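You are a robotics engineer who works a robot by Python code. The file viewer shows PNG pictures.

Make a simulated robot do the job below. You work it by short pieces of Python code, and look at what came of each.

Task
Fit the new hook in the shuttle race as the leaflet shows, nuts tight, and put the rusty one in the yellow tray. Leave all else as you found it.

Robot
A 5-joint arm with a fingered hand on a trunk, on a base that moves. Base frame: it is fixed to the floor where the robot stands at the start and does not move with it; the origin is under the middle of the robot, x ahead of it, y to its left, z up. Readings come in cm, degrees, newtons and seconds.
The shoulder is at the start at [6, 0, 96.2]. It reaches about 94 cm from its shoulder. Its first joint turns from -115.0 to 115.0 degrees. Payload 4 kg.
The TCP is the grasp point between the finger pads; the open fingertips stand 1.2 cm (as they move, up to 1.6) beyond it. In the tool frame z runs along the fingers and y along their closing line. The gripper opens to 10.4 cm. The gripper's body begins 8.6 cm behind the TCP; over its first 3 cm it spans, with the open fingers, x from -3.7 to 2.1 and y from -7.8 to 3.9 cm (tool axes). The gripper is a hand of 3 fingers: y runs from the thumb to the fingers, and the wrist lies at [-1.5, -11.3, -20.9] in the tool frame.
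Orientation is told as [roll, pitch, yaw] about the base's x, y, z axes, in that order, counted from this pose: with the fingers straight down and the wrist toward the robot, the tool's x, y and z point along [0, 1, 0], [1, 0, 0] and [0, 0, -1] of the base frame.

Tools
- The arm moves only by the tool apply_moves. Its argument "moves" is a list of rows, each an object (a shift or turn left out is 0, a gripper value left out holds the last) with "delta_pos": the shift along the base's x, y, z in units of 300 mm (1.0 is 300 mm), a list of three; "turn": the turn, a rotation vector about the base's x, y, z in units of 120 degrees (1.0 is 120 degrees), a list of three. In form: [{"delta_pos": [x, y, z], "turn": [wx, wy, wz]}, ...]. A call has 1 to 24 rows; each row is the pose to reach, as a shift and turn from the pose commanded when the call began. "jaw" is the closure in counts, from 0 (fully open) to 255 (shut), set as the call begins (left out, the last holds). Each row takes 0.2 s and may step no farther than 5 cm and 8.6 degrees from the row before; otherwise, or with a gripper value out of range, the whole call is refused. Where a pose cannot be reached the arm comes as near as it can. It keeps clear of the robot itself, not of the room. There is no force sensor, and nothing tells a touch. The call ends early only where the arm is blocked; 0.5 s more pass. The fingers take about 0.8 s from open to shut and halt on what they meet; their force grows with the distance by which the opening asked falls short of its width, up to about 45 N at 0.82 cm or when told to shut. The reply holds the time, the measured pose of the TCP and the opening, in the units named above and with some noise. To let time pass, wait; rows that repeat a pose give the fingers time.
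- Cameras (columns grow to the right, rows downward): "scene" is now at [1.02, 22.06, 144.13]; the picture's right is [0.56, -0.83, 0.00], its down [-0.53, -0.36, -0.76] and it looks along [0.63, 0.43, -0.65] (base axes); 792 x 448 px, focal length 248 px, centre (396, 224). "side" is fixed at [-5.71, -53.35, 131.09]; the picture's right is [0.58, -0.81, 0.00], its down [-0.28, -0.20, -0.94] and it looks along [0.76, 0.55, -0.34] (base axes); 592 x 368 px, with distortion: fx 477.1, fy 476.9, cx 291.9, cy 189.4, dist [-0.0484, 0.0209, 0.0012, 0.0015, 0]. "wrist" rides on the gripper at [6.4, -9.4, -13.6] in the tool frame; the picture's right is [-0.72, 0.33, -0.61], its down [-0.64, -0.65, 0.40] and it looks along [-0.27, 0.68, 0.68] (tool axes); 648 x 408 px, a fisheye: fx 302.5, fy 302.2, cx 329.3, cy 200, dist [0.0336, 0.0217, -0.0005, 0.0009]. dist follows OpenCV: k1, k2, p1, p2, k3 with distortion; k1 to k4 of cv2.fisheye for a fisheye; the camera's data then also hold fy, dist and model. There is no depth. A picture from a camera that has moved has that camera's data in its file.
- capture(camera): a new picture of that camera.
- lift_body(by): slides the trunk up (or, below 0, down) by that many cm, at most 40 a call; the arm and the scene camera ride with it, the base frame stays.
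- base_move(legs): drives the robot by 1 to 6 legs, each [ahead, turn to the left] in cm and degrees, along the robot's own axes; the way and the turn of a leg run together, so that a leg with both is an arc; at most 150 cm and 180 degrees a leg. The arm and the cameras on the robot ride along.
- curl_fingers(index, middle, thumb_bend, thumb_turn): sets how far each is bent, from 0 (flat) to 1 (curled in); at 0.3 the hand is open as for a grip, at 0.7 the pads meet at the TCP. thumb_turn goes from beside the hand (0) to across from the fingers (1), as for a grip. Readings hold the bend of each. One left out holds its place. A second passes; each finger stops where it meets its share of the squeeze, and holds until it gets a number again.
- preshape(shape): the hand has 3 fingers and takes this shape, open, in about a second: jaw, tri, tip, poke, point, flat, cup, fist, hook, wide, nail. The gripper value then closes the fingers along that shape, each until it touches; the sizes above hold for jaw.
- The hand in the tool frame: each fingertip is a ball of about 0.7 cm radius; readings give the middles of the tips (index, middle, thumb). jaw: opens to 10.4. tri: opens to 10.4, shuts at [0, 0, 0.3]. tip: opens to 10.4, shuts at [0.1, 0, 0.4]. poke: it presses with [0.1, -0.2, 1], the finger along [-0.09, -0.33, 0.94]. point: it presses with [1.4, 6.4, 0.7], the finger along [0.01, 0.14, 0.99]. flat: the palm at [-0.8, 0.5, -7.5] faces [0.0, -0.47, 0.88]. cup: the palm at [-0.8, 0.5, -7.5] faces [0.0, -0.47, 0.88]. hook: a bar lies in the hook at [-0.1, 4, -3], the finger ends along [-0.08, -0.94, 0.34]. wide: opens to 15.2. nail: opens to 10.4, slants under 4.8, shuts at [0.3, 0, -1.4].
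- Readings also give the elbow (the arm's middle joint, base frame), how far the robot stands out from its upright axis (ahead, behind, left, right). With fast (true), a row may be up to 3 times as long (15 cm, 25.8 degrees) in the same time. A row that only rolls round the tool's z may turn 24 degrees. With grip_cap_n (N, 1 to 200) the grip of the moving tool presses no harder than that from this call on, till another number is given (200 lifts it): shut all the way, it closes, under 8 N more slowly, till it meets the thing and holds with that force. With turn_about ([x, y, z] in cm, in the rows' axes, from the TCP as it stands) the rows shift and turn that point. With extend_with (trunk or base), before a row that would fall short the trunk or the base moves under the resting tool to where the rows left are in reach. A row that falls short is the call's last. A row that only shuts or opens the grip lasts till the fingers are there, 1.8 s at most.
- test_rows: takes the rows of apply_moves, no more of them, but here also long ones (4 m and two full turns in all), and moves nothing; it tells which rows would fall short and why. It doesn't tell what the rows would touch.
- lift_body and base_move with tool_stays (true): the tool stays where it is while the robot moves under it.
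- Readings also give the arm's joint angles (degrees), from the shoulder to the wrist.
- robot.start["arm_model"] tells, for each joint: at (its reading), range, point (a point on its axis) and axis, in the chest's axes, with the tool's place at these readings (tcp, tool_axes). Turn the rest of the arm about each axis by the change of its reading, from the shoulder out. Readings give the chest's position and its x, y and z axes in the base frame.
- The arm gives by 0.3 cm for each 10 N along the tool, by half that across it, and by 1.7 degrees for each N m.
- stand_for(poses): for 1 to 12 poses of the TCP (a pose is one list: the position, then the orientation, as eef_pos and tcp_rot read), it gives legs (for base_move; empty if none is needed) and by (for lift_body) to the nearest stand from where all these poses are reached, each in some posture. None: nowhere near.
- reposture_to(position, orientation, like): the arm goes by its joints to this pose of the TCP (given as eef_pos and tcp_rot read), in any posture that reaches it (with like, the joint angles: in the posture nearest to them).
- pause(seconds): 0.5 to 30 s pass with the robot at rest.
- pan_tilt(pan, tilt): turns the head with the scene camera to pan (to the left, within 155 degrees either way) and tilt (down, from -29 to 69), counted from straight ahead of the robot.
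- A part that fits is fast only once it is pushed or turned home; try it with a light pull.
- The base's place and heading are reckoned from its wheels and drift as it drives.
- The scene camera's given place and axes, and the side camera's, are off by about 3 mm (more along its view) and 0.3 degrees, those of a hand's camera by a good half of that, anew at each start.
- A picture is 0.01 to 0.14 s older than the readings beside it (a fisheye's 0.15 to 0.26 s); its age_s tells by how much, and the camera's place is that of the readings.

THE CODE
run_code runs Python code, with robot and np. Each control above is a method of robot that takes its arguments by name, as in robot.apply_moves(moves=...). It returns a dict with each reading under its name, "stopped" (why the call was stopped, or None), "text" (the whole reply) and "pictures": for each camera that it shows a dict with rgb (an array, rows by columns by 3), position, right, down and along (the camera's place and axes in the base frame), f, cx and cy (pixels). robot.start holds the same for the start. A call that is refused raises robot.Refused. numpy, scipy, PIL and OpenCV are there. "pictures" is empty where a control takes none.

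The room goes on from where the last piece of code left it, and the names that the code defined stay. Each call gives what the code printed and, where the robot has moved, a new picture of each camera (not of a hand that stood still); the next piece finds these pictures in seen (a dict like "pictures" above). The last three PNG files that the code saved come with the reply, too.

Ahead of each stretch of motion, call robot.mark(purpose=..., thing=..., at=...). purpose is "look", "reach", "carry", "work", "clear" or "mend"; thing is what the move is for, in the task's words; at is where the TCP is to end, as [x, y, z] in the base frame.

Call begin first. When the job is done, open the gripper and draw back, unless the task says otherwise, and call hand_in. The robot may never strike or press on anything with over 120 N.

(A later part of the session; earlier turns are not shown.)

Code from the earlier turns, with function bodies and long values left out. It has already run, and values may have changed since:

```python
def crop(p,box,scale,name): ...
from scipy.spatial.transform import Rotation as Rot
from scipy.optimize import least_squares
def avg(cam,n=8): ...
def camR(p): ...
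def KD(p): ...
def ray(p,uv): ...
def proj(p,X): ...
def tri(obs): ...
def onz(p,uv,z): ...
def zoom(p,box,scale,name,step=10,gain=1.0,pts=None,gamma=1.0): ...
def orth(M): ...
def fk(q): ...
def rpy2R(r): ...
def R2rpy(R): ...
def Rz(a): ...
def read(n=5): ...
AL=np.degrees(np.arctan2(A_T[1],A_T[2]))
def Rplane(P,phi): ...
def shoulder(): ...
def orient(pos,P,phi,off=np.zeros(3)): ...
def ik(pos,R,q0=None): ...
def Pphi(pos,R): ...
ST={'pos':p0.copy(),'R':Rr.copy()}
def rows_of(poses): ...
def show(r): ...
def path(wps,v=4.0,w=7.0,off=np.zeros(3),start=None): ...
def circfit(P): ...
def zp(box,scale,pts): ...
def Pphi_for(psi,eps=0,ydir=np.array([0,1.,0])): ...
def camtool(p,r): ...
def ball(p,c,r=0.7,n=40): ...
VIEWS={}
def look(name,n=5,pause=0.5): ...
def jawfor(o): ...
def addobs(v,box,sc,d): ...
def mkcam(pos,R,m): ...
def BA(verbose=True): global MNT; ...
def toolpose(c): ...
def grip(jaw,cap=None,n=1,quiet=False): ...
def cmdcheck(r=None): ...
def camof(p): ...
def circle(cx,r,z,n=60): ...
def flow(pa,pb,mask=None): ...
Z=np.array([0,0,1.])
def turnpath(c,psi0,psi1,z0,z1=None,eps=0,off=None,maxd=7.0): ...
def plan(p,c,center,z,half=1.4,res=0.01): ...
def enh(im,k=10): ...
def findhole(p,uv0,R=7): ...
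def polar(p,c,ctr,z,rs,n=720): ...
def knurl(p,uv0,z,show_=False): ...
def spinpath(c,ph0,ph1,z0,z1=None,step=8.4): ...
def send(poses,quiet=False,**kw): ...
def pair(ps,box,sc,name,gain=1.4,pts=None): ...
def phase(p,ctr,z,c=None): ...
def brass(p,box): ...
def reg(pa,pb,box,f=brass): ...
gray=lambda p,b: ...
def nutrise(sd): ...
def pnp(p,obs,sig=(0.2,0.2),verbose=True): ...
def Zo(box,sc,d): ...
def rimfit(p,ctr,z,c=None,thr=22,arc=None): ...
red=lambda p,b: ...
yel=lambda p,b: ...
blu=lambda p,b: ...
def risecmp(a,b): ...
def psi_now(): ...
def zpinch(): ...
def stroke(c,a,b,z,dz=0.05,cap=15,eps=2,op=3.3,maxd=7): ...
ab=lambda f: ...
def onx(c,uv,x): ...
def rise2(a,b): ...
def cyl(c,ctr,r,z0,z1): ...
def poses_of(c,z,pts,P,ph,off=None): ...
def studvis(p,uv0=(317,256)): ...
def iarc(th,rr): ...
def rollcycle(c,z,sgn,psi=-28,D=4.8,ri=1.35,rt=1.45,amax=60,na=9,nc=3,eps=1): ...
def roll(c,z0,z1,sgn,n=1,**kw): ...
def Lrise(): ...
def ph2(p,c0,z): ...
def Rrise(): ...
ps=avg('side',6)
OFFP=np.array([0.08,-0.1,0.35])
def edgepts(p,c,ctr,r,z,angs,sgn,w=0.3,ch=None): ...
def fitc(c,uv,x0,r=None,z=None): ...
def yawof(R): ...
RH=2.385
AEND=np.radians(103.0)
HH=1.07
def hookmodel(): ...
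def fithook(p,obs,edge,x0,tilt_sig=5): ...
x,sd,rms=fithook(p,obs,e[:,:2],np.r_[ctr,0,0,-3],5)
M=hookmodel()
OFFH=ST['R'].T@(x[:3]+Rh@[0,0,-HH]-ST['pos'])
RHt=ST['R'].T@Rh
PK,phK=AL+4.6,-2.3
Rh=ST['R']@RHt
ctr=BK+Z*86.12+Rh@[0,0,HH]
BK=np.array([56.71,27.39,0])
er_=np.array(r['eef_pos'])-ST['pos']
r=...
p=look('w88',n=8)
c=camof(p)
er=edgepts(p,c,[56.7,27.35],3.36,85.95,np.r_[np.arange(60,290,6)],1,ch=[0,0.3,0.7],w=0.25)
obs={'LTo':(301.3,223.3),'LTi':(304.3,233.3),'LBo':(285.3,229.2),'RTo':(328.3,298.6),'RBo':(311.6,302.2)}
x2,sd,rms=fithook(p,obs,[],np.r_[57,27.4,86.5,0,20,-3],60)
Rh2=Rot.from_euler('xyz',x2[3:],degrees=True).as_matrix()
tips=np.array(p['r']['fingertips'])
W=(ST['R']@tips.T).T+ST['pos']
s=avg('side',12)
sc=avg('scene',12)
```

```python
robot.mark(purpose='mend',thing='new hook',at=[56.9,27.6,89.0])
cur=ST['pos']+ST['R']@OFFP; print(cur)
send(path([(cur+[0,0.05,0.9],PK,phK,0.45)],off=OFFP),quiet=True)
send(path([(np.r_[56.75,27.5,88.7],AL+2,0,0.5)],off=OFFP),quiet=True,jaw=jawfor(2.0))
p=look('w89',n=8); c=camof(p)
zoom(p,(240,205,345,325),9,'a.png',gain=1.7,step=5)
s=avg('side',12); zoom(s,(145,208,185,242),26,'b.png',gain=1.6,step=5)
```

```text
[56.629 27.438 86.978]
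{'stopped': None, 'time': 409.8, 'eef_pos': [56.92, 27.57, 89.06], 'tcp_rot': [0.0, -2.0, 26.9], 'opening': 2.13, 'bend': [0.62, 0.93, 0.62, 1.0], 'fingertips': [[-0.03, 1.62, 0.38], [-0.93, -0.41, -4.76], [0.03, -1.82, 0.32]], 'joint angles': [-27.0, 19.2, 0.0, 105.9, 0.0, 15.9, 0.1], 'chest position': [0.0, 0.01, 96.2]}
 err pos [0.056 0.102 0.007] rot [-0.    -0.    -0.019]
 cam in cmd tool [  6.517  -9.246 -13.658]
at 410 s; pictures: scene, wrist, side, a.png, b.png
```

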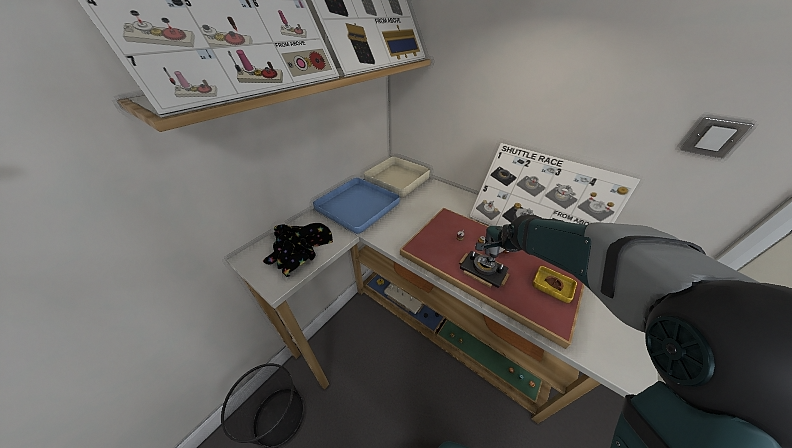

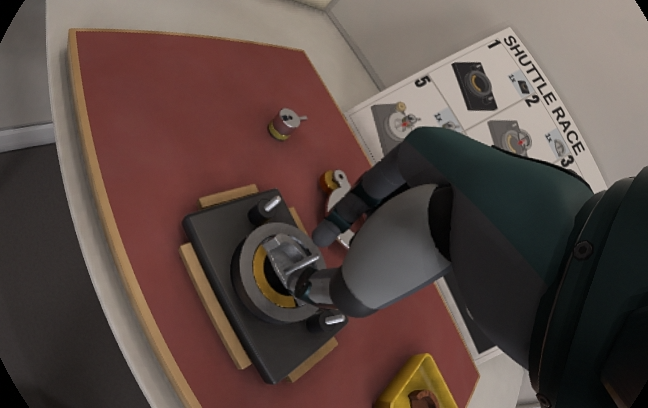

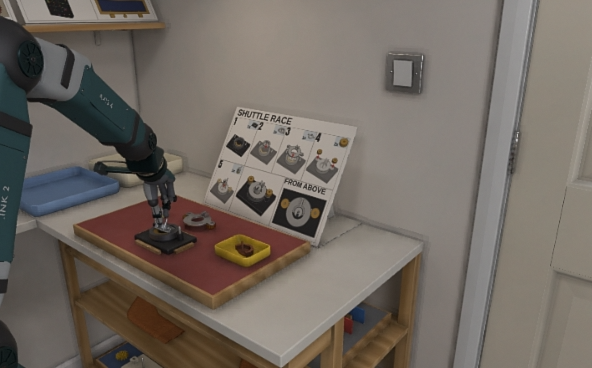

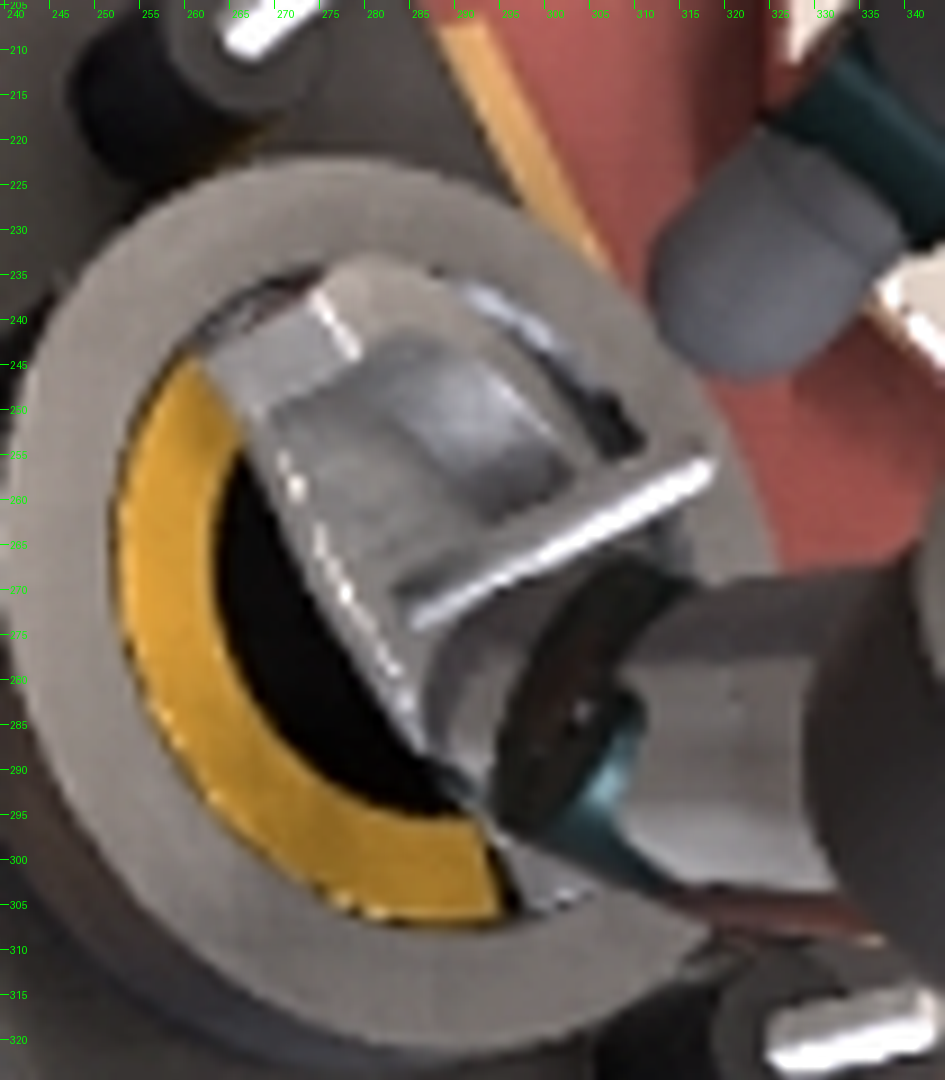

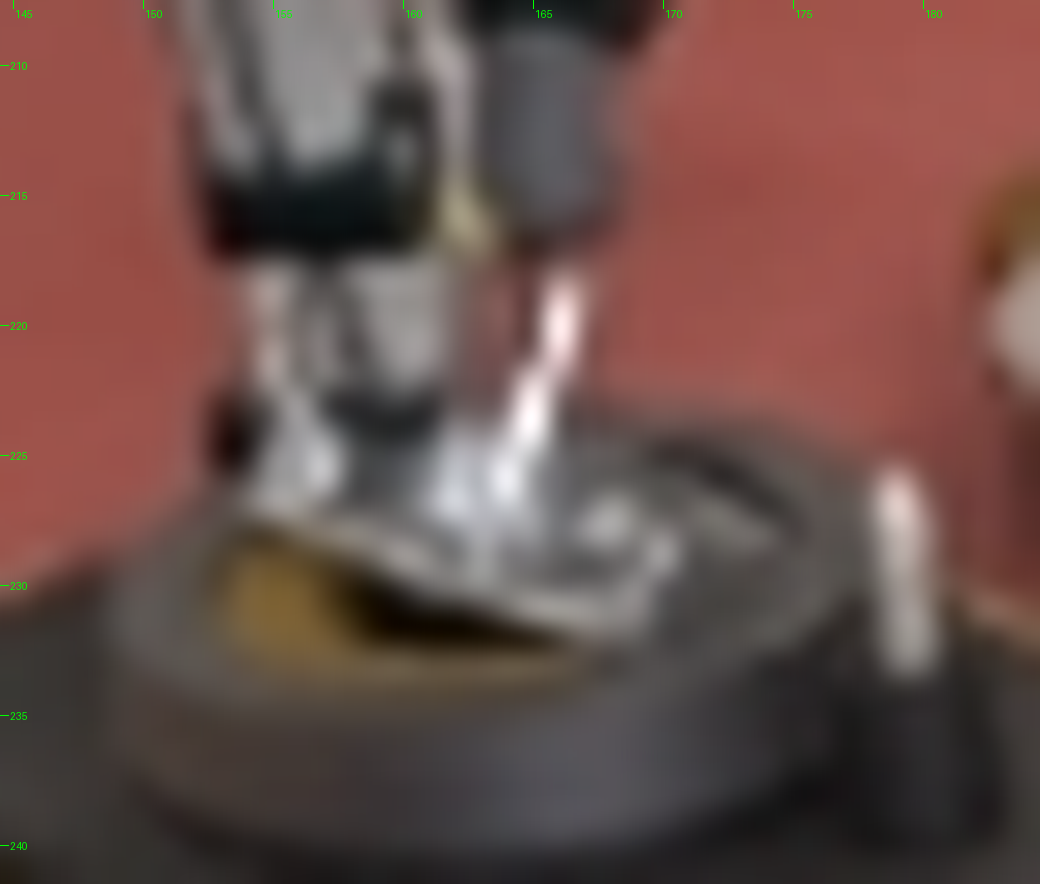

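```python
er=edgepts(p,c,[56.7,27.4],3.36,85.95,np.r_[np.arange(30,270,6)],1,ch=[0,0.3,0.7],w=0.25)
print(fitc(c,er[:,:2],[56.8,27.5,85.95,3.36],z=85.95),fitc(c,er[:,:2],[56.8,27.5,85.95,3.36],r=3.36))
_hm=hookmodel
def hookmodel():
    d=_hm(); d.update({'ptop':[0,0,1.70],'pbase':[0,0,-HH+0.27]}); return d
M=hookmodel()
obs={'LTo':(273.6,235.8),'LTi':(279.3,244.6),'LBo':(261.6,243.6),'RBo':(297.3,305.6),'ptop':(317.0,254.8),'pbase':(285.5,271.3)}
x2,sd,rms=fithook(p,obs,[],np.r_[57,27.4,86.5,0,20,-3],60); print(x2,sd,rms)
Rh2=Rot.from_euler('xyz',x2[3:],degrees=True).as_matrix()
print({k:x2[:3]+Rh2@np.array(v) for k,v in M.items()},'back bottom',x2[:3]+Rh2@[RH,0,-HH],'back top',x2[:3]+Rh2@[RH,0,0])
arc=lambda r,z:np.array([[r*np.cos(a),r*np.sin(a),z] for a in np.linspace(-AEND,AEND,25)])
zoom(p,(240,205,345,325),9,'a.png',gain=1.7,step=5,pts=proj(c,np.r_[np.array(list(M.values())),arc(RH,0),arc(1.78,0)]@Rh2.T+x2[:3]))
B=arc(RH,-HH)@Rh2.T+x2[:3]; T=arc(RH,0)@Rh2.T+x2[:3]
print(np.c_[np.degrees(np.linspace(-AEND,AEND,25)),np.hypot(B[:,0]-56.74,B[:,1]-27.42),B[:,2],np.hypot(T[:,0]-56.74,T[:,1]-27.42),T[:,2]])
zoom(s,(145,208,185,242),26,'b.png',gain=1.6,step=5,pts=proj(s,np.r_[np.array(list(M.values())),arc(RH,0)]@Rh2.T+x2[:3]))
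```

```text
(array([56.739, 27.423, 85.975,  3.353]), np.float64(0.03235844845130689)) (array([56.762, 27.421, 85.917,  3.36 ]), np.float64(0.03239777650845228))
[57.099 27.377 86.451  1.473 25.629  1.217] [0.112 0.018 0.158 1.835 2.571 2.3  ] 0.5463119159770606
{'LTo': array([56.592, 29.69 , 86.737]), 'LTi': array([56.721, 29.104, 86.664]), 'LBo': array([56.129, 29.708, 85.773]), 'RTo': array([56.639, 25.044, 86.629]), 'RBo': array([56.176, 25.062, 85.665]), 'ptop': array([57.835, 27.349, 87.983]), 'pbase': array([56.753, 27.391, 85.73 ])} back bottom [58.786 27.441 84.455] back top [59.249 27.423 85.419]
[[-103.       2.425   85.665    2.378   86.629]
 [ -94.417    2.418   85.511    2.433   86.475]
 [ -85.833    2.401   85.357    2.477   86.321]
 [ -77.25     2.373   85.205    2.509   86.169]
 [ -68.667    2.337   85.06     2.53    86.024]
 [ -60.083    2.293   84.924    2.542   85.889]
 [ -51.5      2.245   84.801    2.546   85.766]
 [ -42.917    2.195   84.693    2.543   85.658]
 [ -34.333    2.148   84.604    2.537   85.568]
 [ -25.75     2.106   84.533    2.529   85.498]
 [ -17.167    2.074   84.485    2.52    85.449]
 [  -8.583    2.053   84.458    2.514   85.423]
 [   0.       2.046   84.455    2.509   85.419]
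 [   8.583    2.053   84.475    2.507   85.439]
 [  17.167    2.073   84.517    2.507   85.482]
 [  25.75     2.104   84.581    2.508   85.546]
 [  34.333    2.143   84.666    2.509   85.63 ]
 [  42.917    2.186   84.769    2.506   85.733]
 [  51.5      2.23    84.888    2.499   85.852]
 [  60.083    2.271   85.02     2.486   85.984]
 [  68.667    2.308   85.163    2.464   86.127]
 [  77.25     2.336   85.313    2.432   86.277]
 [  85.833    2.356   85.467    2.39    86.431]
 [  94.417    2.367   85.621    2.337   86.586]
 [ 103.       2.368   85.773    2.275   86.737]]
at 410 s; pictures: a.png, b.png
```

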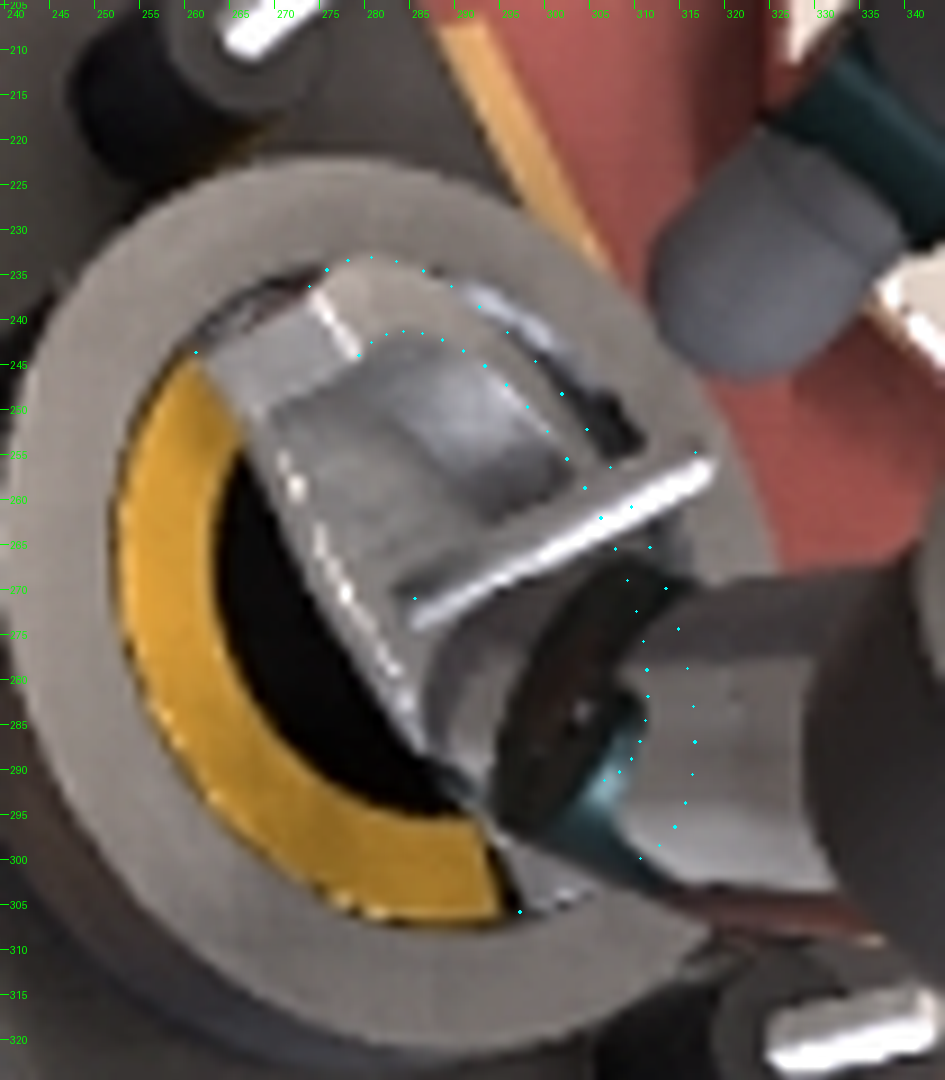

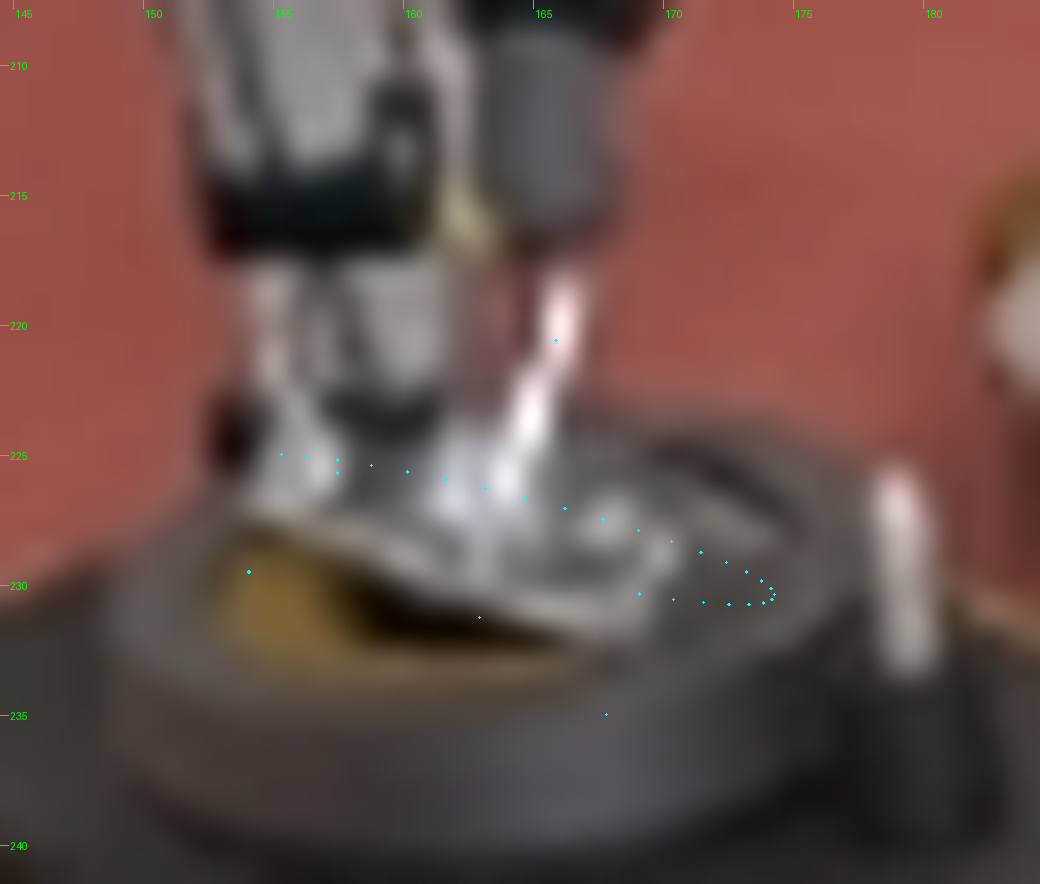

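```python
RC=np.array([56.745,27.42])
X=np.array([M[k] for k in obs]); uv=np.array(list(obs.values()))
extra=[(285.5,234.5,RH),(292.5,240.3,RH),(299,247.5,RH),(304,253.7,RH),(286,242.3,1.78),(294,246,1.78),(300.5,253,1.78)]
def f(x):
    R=Rot.from_euler('xyz',x[3:],degrees=True).as_matrix(); B=arc(RH,-HH)@R.T+x[:3]; T=arc(RH,0)@R.T+x[:3]
    n=R[:,2]; rr=[]
    for u,v,r_ in extra:
        d=ray(c,(u,v)); d=d[1] if isinstance(d,tuple) else d; t=((x[:3]-c['position'])@n)/(d@n); rr.append((np.linalg.norm(c['position']+t*d-x[:3])-r_)/0.06)
    return np.r_[((proj(c,X@R.T+x[:3])-uv)/0.5).ravel(),(B[:,2].min()-84.83)/0.05,rr]
s_=least_squares(f,x2,loss='soft_l1'); x3=s_.x; print(x3,s_.fun)
R3=Rot.from_euler('xyz',x3[3:],degrees=True).as_matrix()
Q={k:x3[:3]+R3@np.array(v) for k,v in M.items()}; print(Q)
for k in('LBo','RBo'): d=Q[k][:2]-RC; print(k,np.degrees(np.arctan2(d[1],d[0])),np.linalg.norm(d))
T=arc(RH,0)@R3.T+x3[:3]; print(np.hypot(T[:,0]-RC[0],T[:,1]-RC[1]).max())
for u in [(295.3,305.3),(292.3,295.7),(260.8,243.8)]: 
    q=onz(c,u,85.9); d=q[:2]-RC; print(q,np.degrees(np.arctan2(d[1],d[0])),np.linalg.norm(d))
```

```text
[56.821 27.377 86.797  1.364 28.065  1.155] [ 0.167  0.17  -0.158 -1.542 -2.275  0.007  0.254  3.485  1.309 -0.272 -0.514  0.82  -1.977  0.117 -1.413 -1.936 -0.619 -0.856  1.194  2.074]
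{'LTo': array([56.327, 29.69 , 87.098]), 'LTi': array([56.452, 29.103, 87.022]), 'LBo': array([55.823, 29.706, 86.154]), 'RTo': array([56.369, 25.044, 87.001]), 'RBo': array([55.865, 25.059, 86.057]), 'ptop': array([57.621, 27.352, 88.297]), 'pbase': array([56.445, 27.388, 86.091])}
LBo 111.96072300337629 2.4644003655972515
RBo -110.44224483856905 2.5196224921401007
2.4313842235176564
[55.911 25.215 85.9  ] -110.7181326270984 2.356968342797256
[56.096 25.832 85.9  ] -112.23469998711774 1.7152551247419614
[56.007 29.705 85.9  ] 107.89713506295915 2.4009474526297456
at 410 s; pictures: none, as the robot has not moved
```

```python
zoom(VIEWS['w83'],(190,5,310,115),9,'a.png',gain=2.2,step=10,gamma=0.7)
zoom(VIEWS['w85'],(140,25,265,135),9,'b.png',gain=2.2,step=10,gamma=0.7)
zoom(VIEWS['w81'],(0,30,110,150),9,'c.png',gain=2.2,step=10,gamma=0.7)
```

```text
at 410 s; pictures: a.png, b.png, c.png
```

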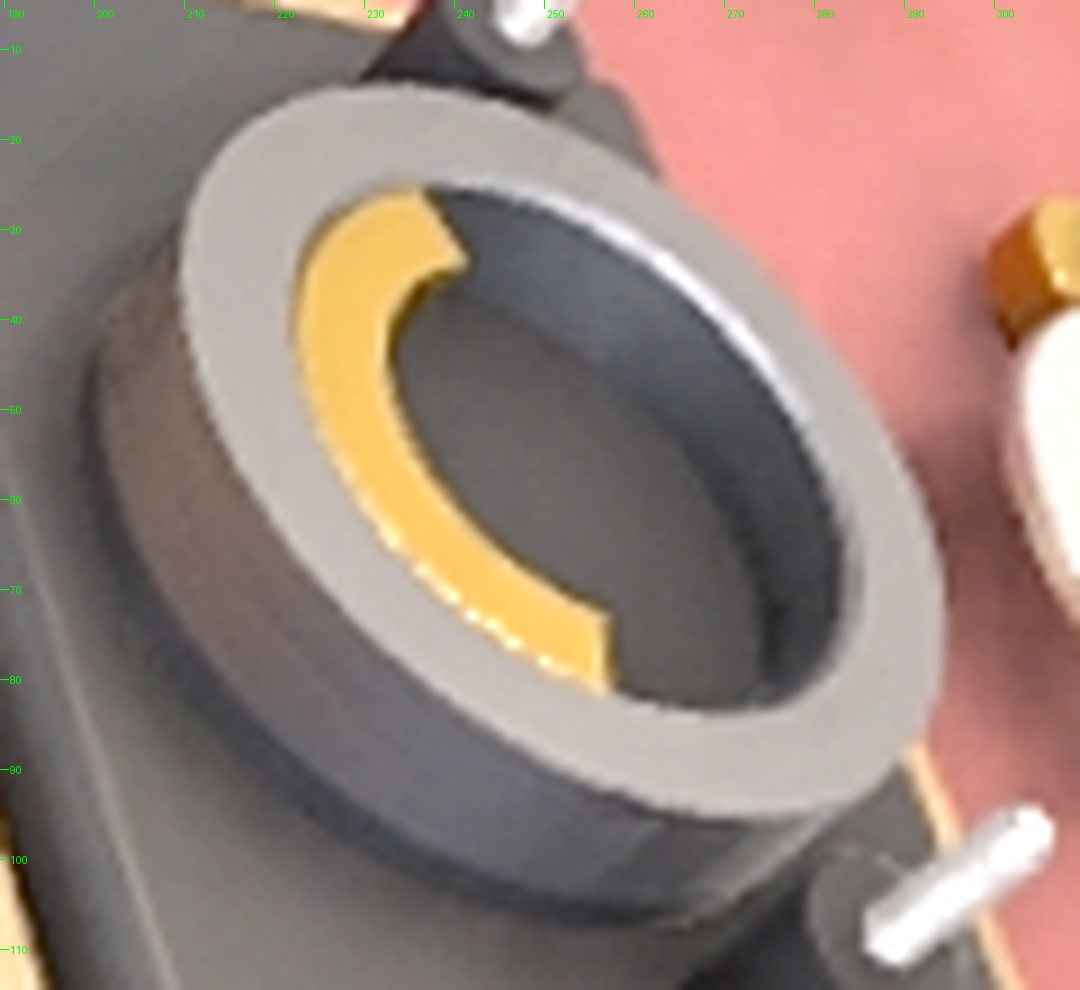

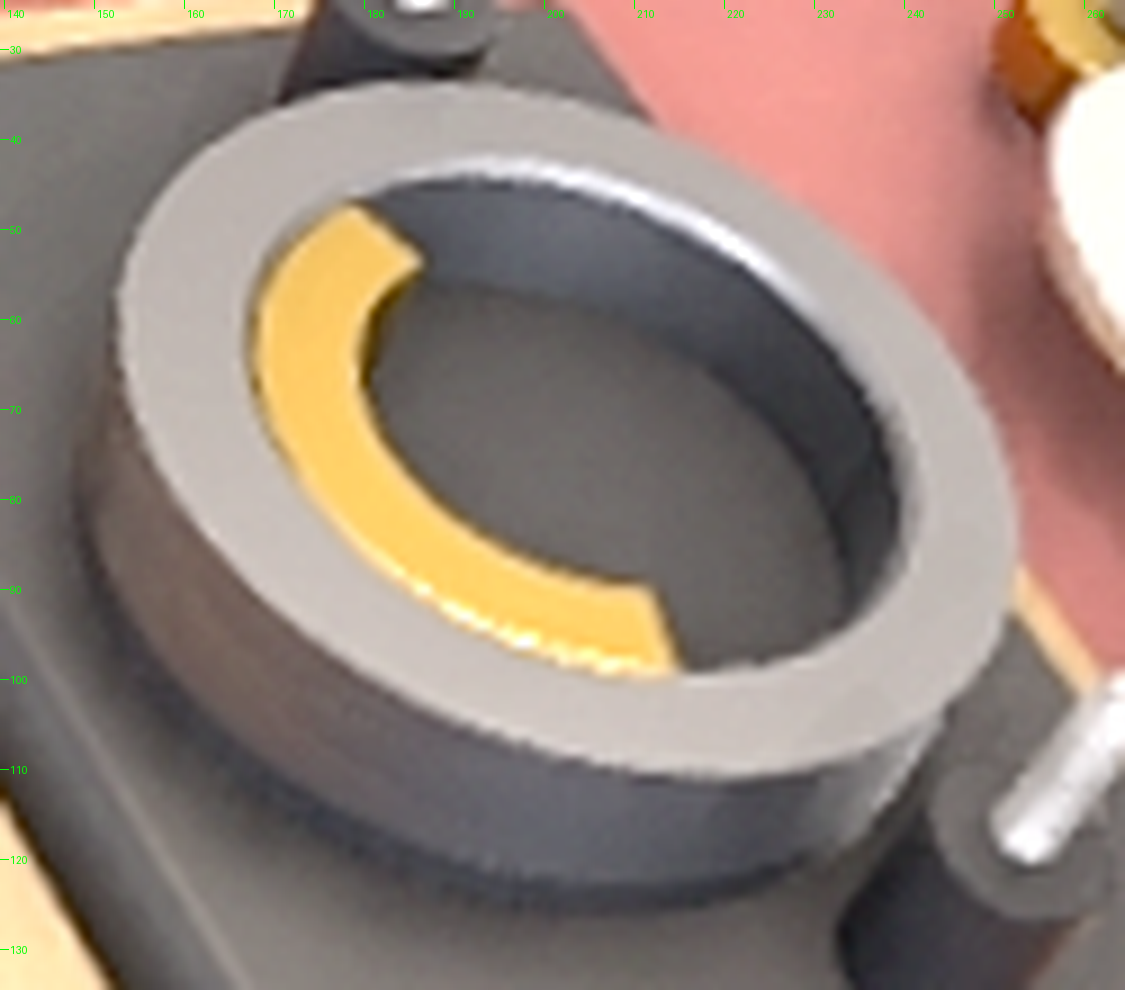

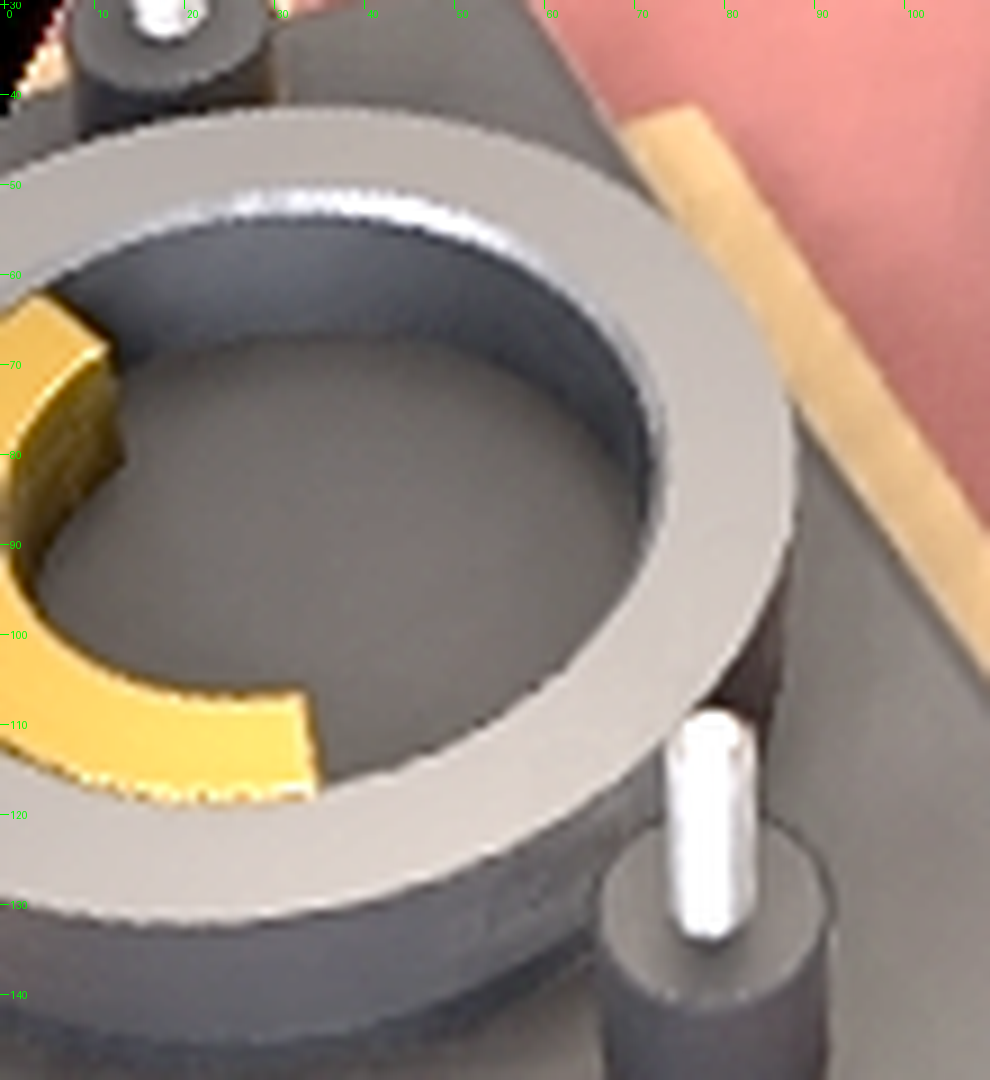

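```python
OFFI=np.array([-0.03,1.62,0.38])
robot.mark(purpose='mend',thing='new hook',at=[54.9,28.7,87.5])
I0=np.array([56.05,29.40,87.57]); dn=np.array([0.45,0,-0.89])
send(path([(np.array([57.2,28.95,88.7]),AL,0,1.3),(I0-0.85*dn,AL,0,1.0),(I0-0.2*dn,AL,0,0.35)],off=OFFI),quiet=True)
r=send(path([(I0+0.45*dn,AL,0,0.13)],off=OFFI),quiet=True); print(np.array(r['eef_pos'])-ST['pos'])
p=look('w90',n=8); c=camof(p)
zoom(p,(255,195,375,335),8,'a.png',gain=1.7,step=5)
s=avg('side',12); zoom(s,(145,208,185,242),26,'b.png',gain=1.6,step=5)
```

```text
[ 0.15   0.017 -0.039]
{'stopped': None, 'time': 413.3, 'eef_pos': [54.97, 28.67, 87.49], 'tcp_rot': [-0.1, -0.2, 29.0], 'opening': 2.13, 'bend': [0.63, 0.93, 0.62, 1.0], 'fingertips': [[-0.03, 1.62, 0.38], [-0.93, -0.41, -4.76], [0.03, -1.82, 0.32]], 'joint angles': [-28.9, 19.6, 0.0, 107.7, 0.0, 15.7, -0.2], 'chest position': [0.0, 0.01, 96.2]}
 err pos [ 0.15   0.027 -0.059] rot [ 0.009 -0.223  0.088]
 cam in cmd tool [  6.453  -9.311 -13.52 ]
at 413 s; pictures: scene, wrist, side, a.png, b.png
```

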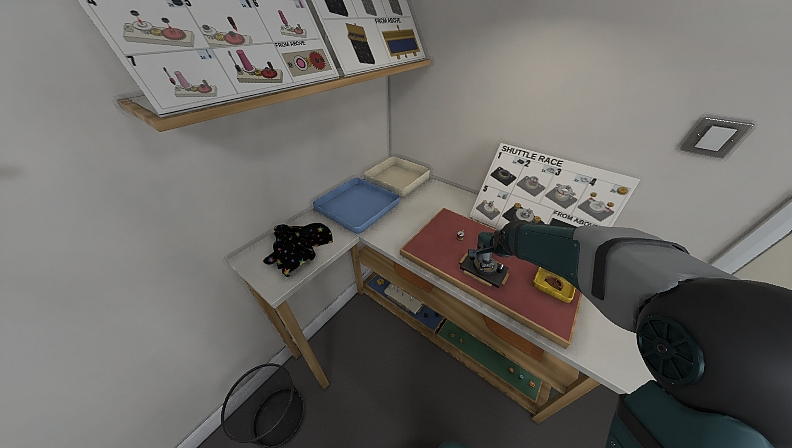

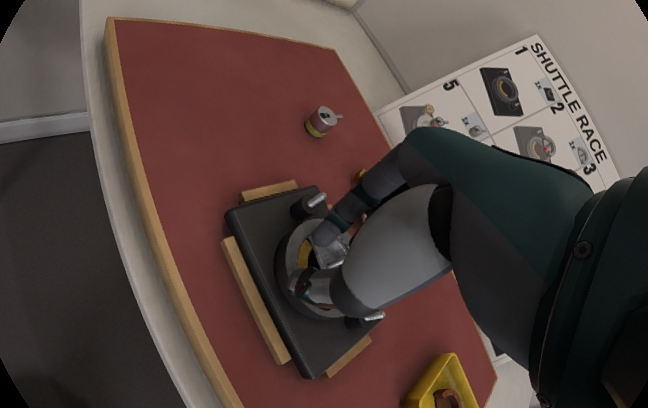

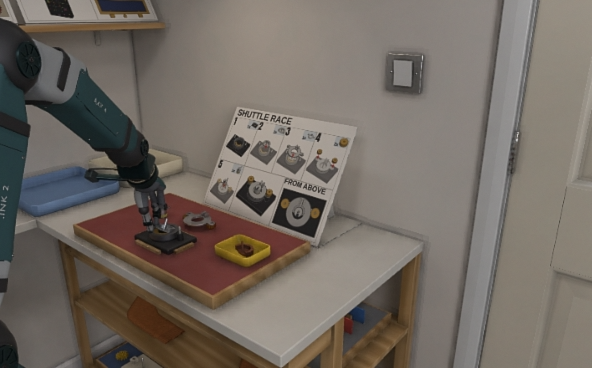

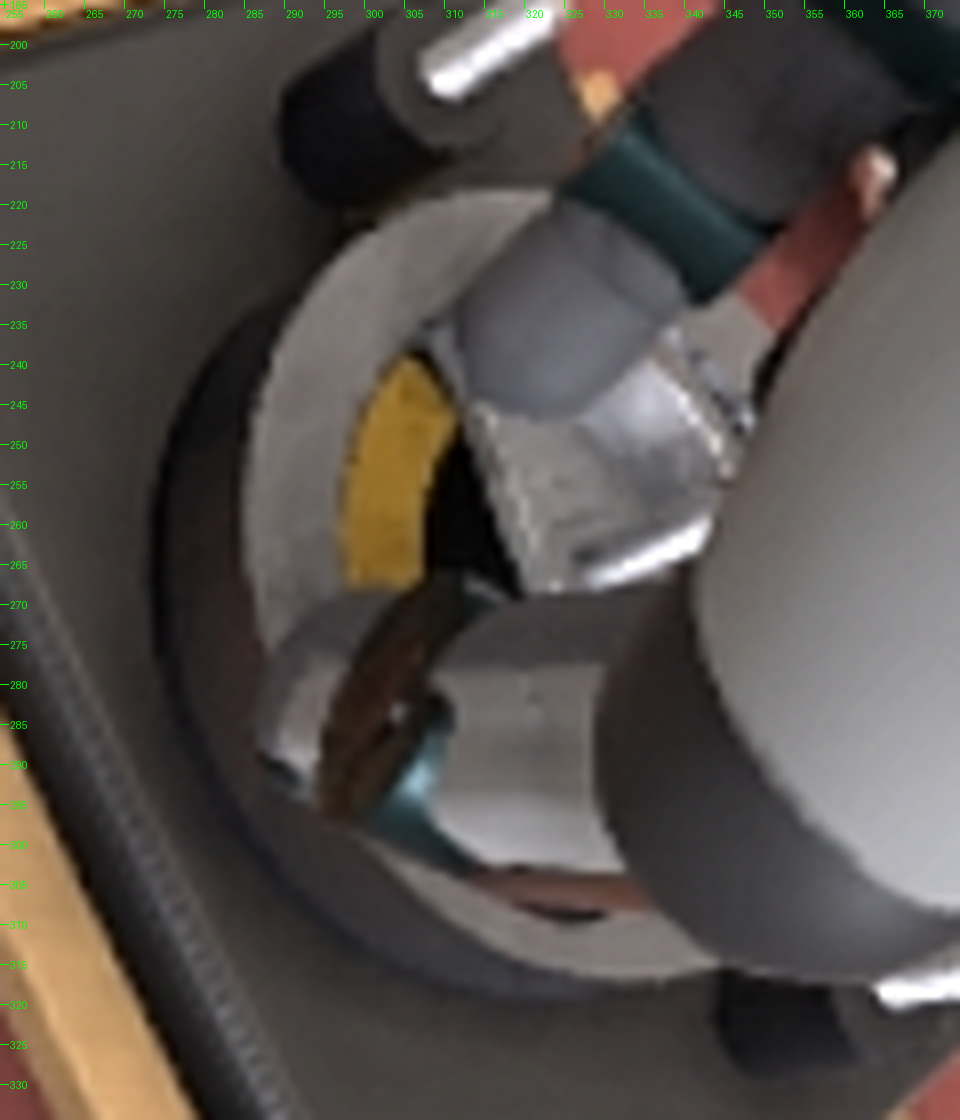

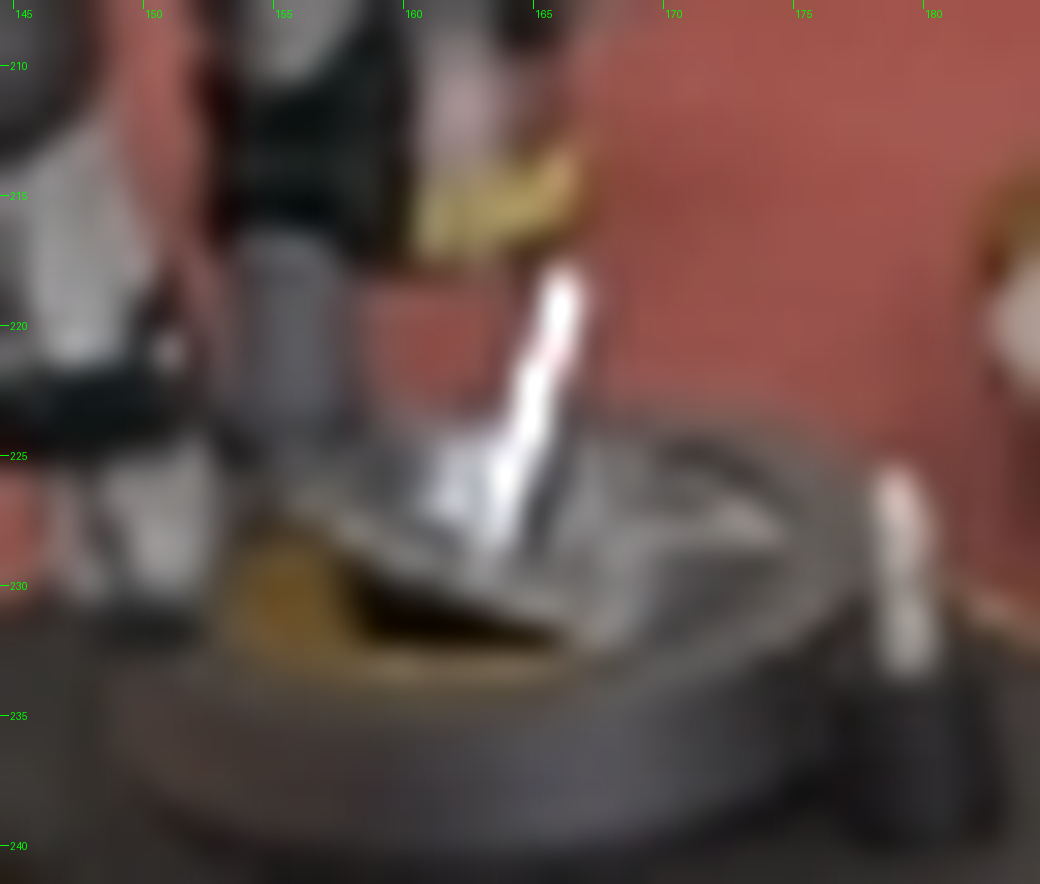

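```python
print(proj(s,np.array([[57.38,22.97,87.45],[57.88,31.77,87.45],[56.76,27.45,87.6],[56.745,27.42,85.95]])))
er=edgepts(p,c,[56.7,27.4],3.36,85.95,np.r_[np.arange(75,190,6),np.arange(235,275,6)],1,ch=[0,0.3,0.7],w=0.25)
print(fitc(c,er[:,:2],[56.8,27.5,85.95,3.36],z=85.95),fitc(c,er[:,:2],[56.8,27.5,85.95,3.36],r=3.36))
zoom(p,(290,220,355,280),16,'a.png',gain=1.7,step=5)
s0=ps
pair([ps,s],(145,208,185,242),18,'b.png',1.5)
sc=avg('scene',12); zoom(sc,(465,240,510,280),22,'c.png',gain=1.6,step=5)
```

```text
[[177.638 228.136]
 [153.629 218.168]
 [162.017 223.604]
 [162.735 230.344]]
(array([56.685, 27.448, 86.052,  3.376]), np.float64(0.08292761840765835)) (array([56.616, 27.457, 86.032,  3.36 ]), np.float64(0.08238500947788406))
at 413 s; pictures: _t.png, b.png, c.png
```

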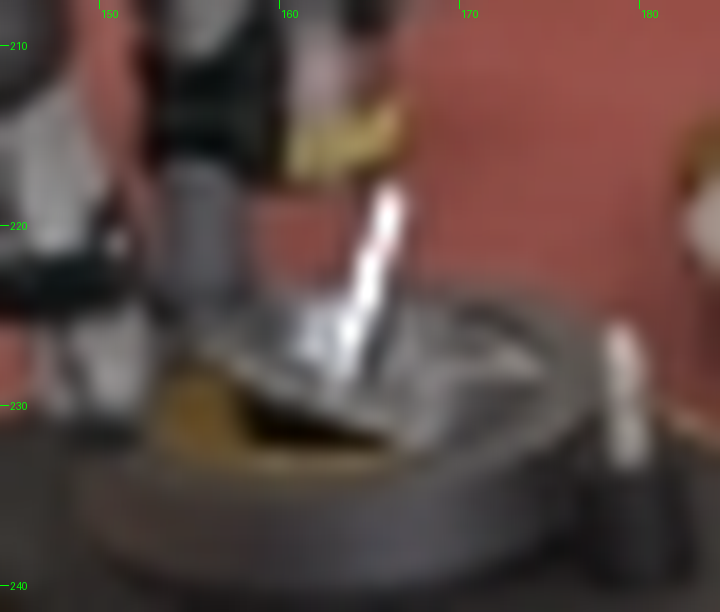

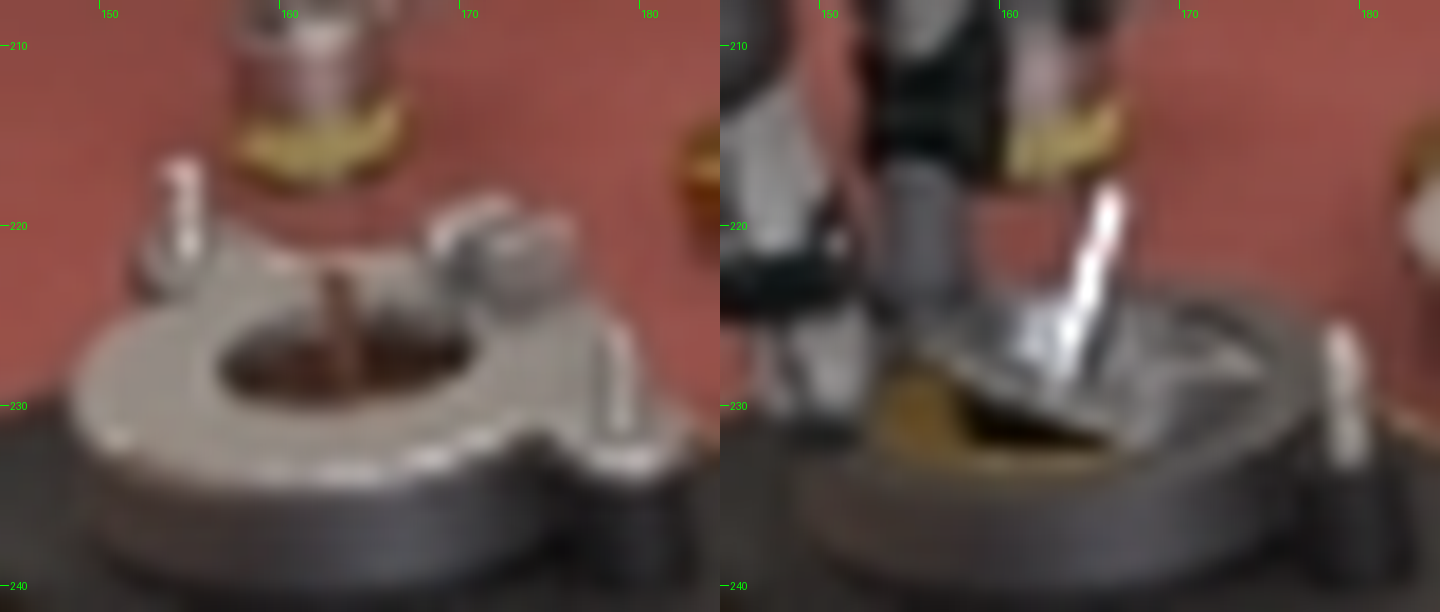

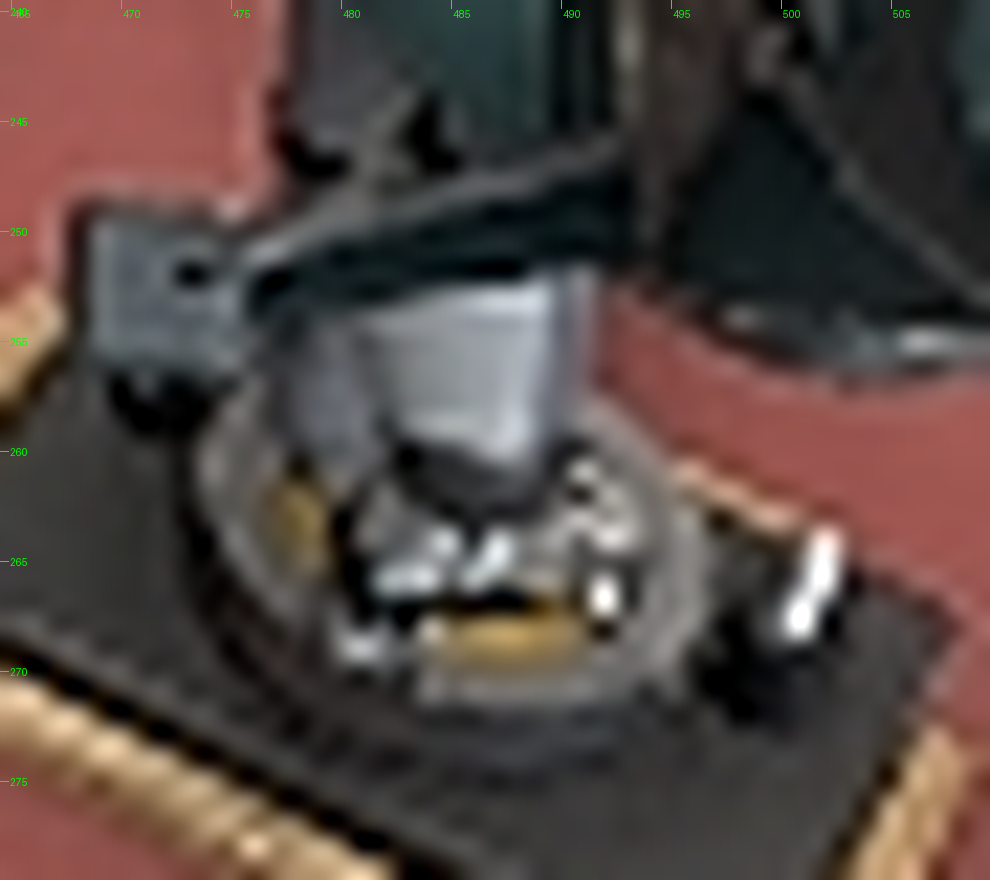

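View a.png

```text
The path a.png is not an absolute path, it should start with `/`. Maybe you meant /a.png?
```

```python
import os; print(os.getcwd())
zoom(p,(290,220,355,280),16,'a.png',gain=1.7,step=5,pts=proj(c,np.array([v+[-0.1,0.03,0.1] for v in Q.values()])))
```

```text
/workdir/runs/start0
at 413 s; pictures: a.png
```

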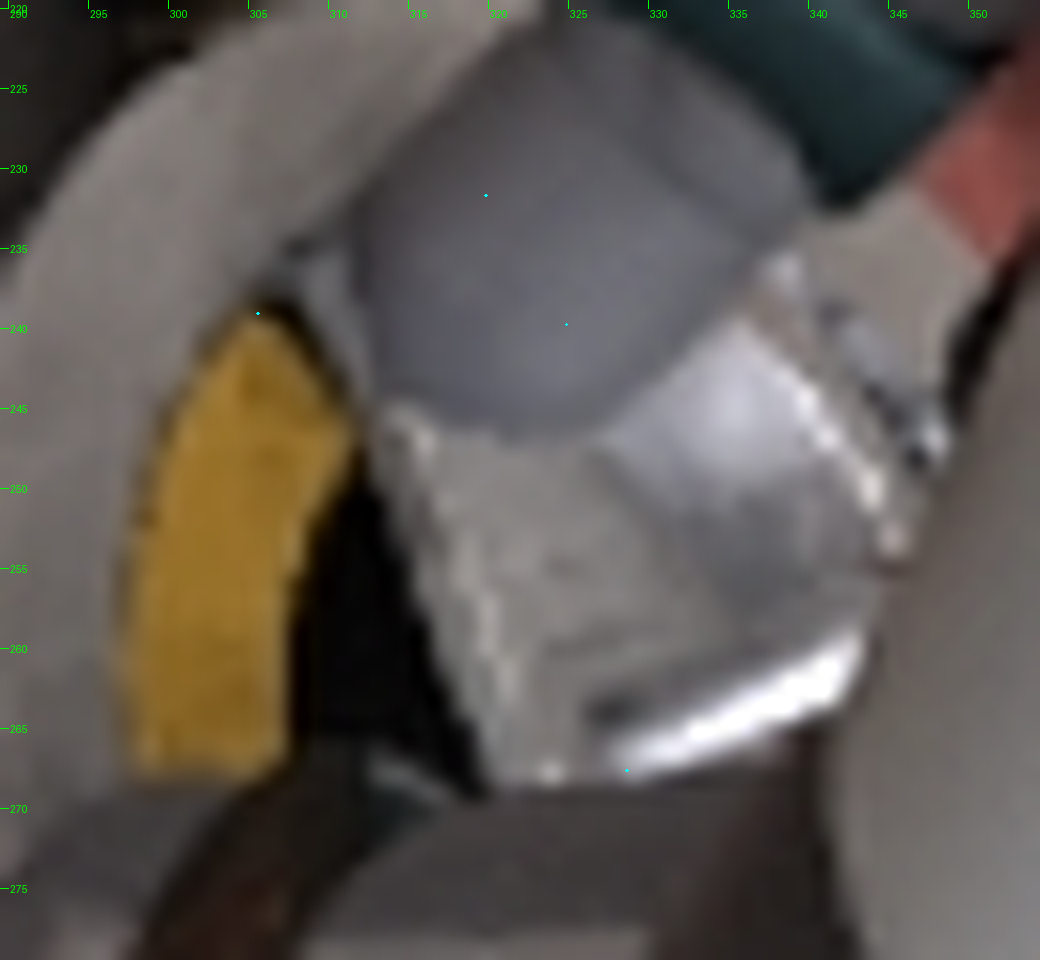

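```python
I1=I0+0.45*dn
r=send(path([(I1+[-0.03,0,-0.4],AL,0,0.1)],off=OFFI),quiet=True); print(np.array(r['eef_pos'])-ST['pos'])
p=look('w91',n=8); c=camof(p)
pair([VIEWS['w90'],p],(290,215,360,285),10,'a.png',1.7)
s1=s; s=avg('side',12); pair([s1,s],(145,208,185,242),18,'b.png',1.5)
```

```text
[0.22  0.097 0.041]
{'stopped': None, 'time': 414.8, 'eef_pos': [55.01, 28.74, 87.2], 'tcp_rot': [-0.1, -0.2, 29.0], 'opening': 2.13, 'bend': [0.63, 0.93, 0.62, 1.0], 'fingertips': [[-0.03, 1.62, 0.38], [-0.93, -0.41, -4.76], [0.03, -1.82, 0.32]], 'joint angles': [-29.0, 19.9, 0.0, 107.8, 0.0, 15.2, -0.1], 'chest position': [0.0, 0.01, 96.2]}
 err pos [0.22  0.097 0.051] rot [ 0.009 -0.223  0.074]
 cam in cmd tool [  6.472  -9.071 -13.52 ]
at 415 s; pictures: scene, wrist, side, a.png, _t.png, b.png
```

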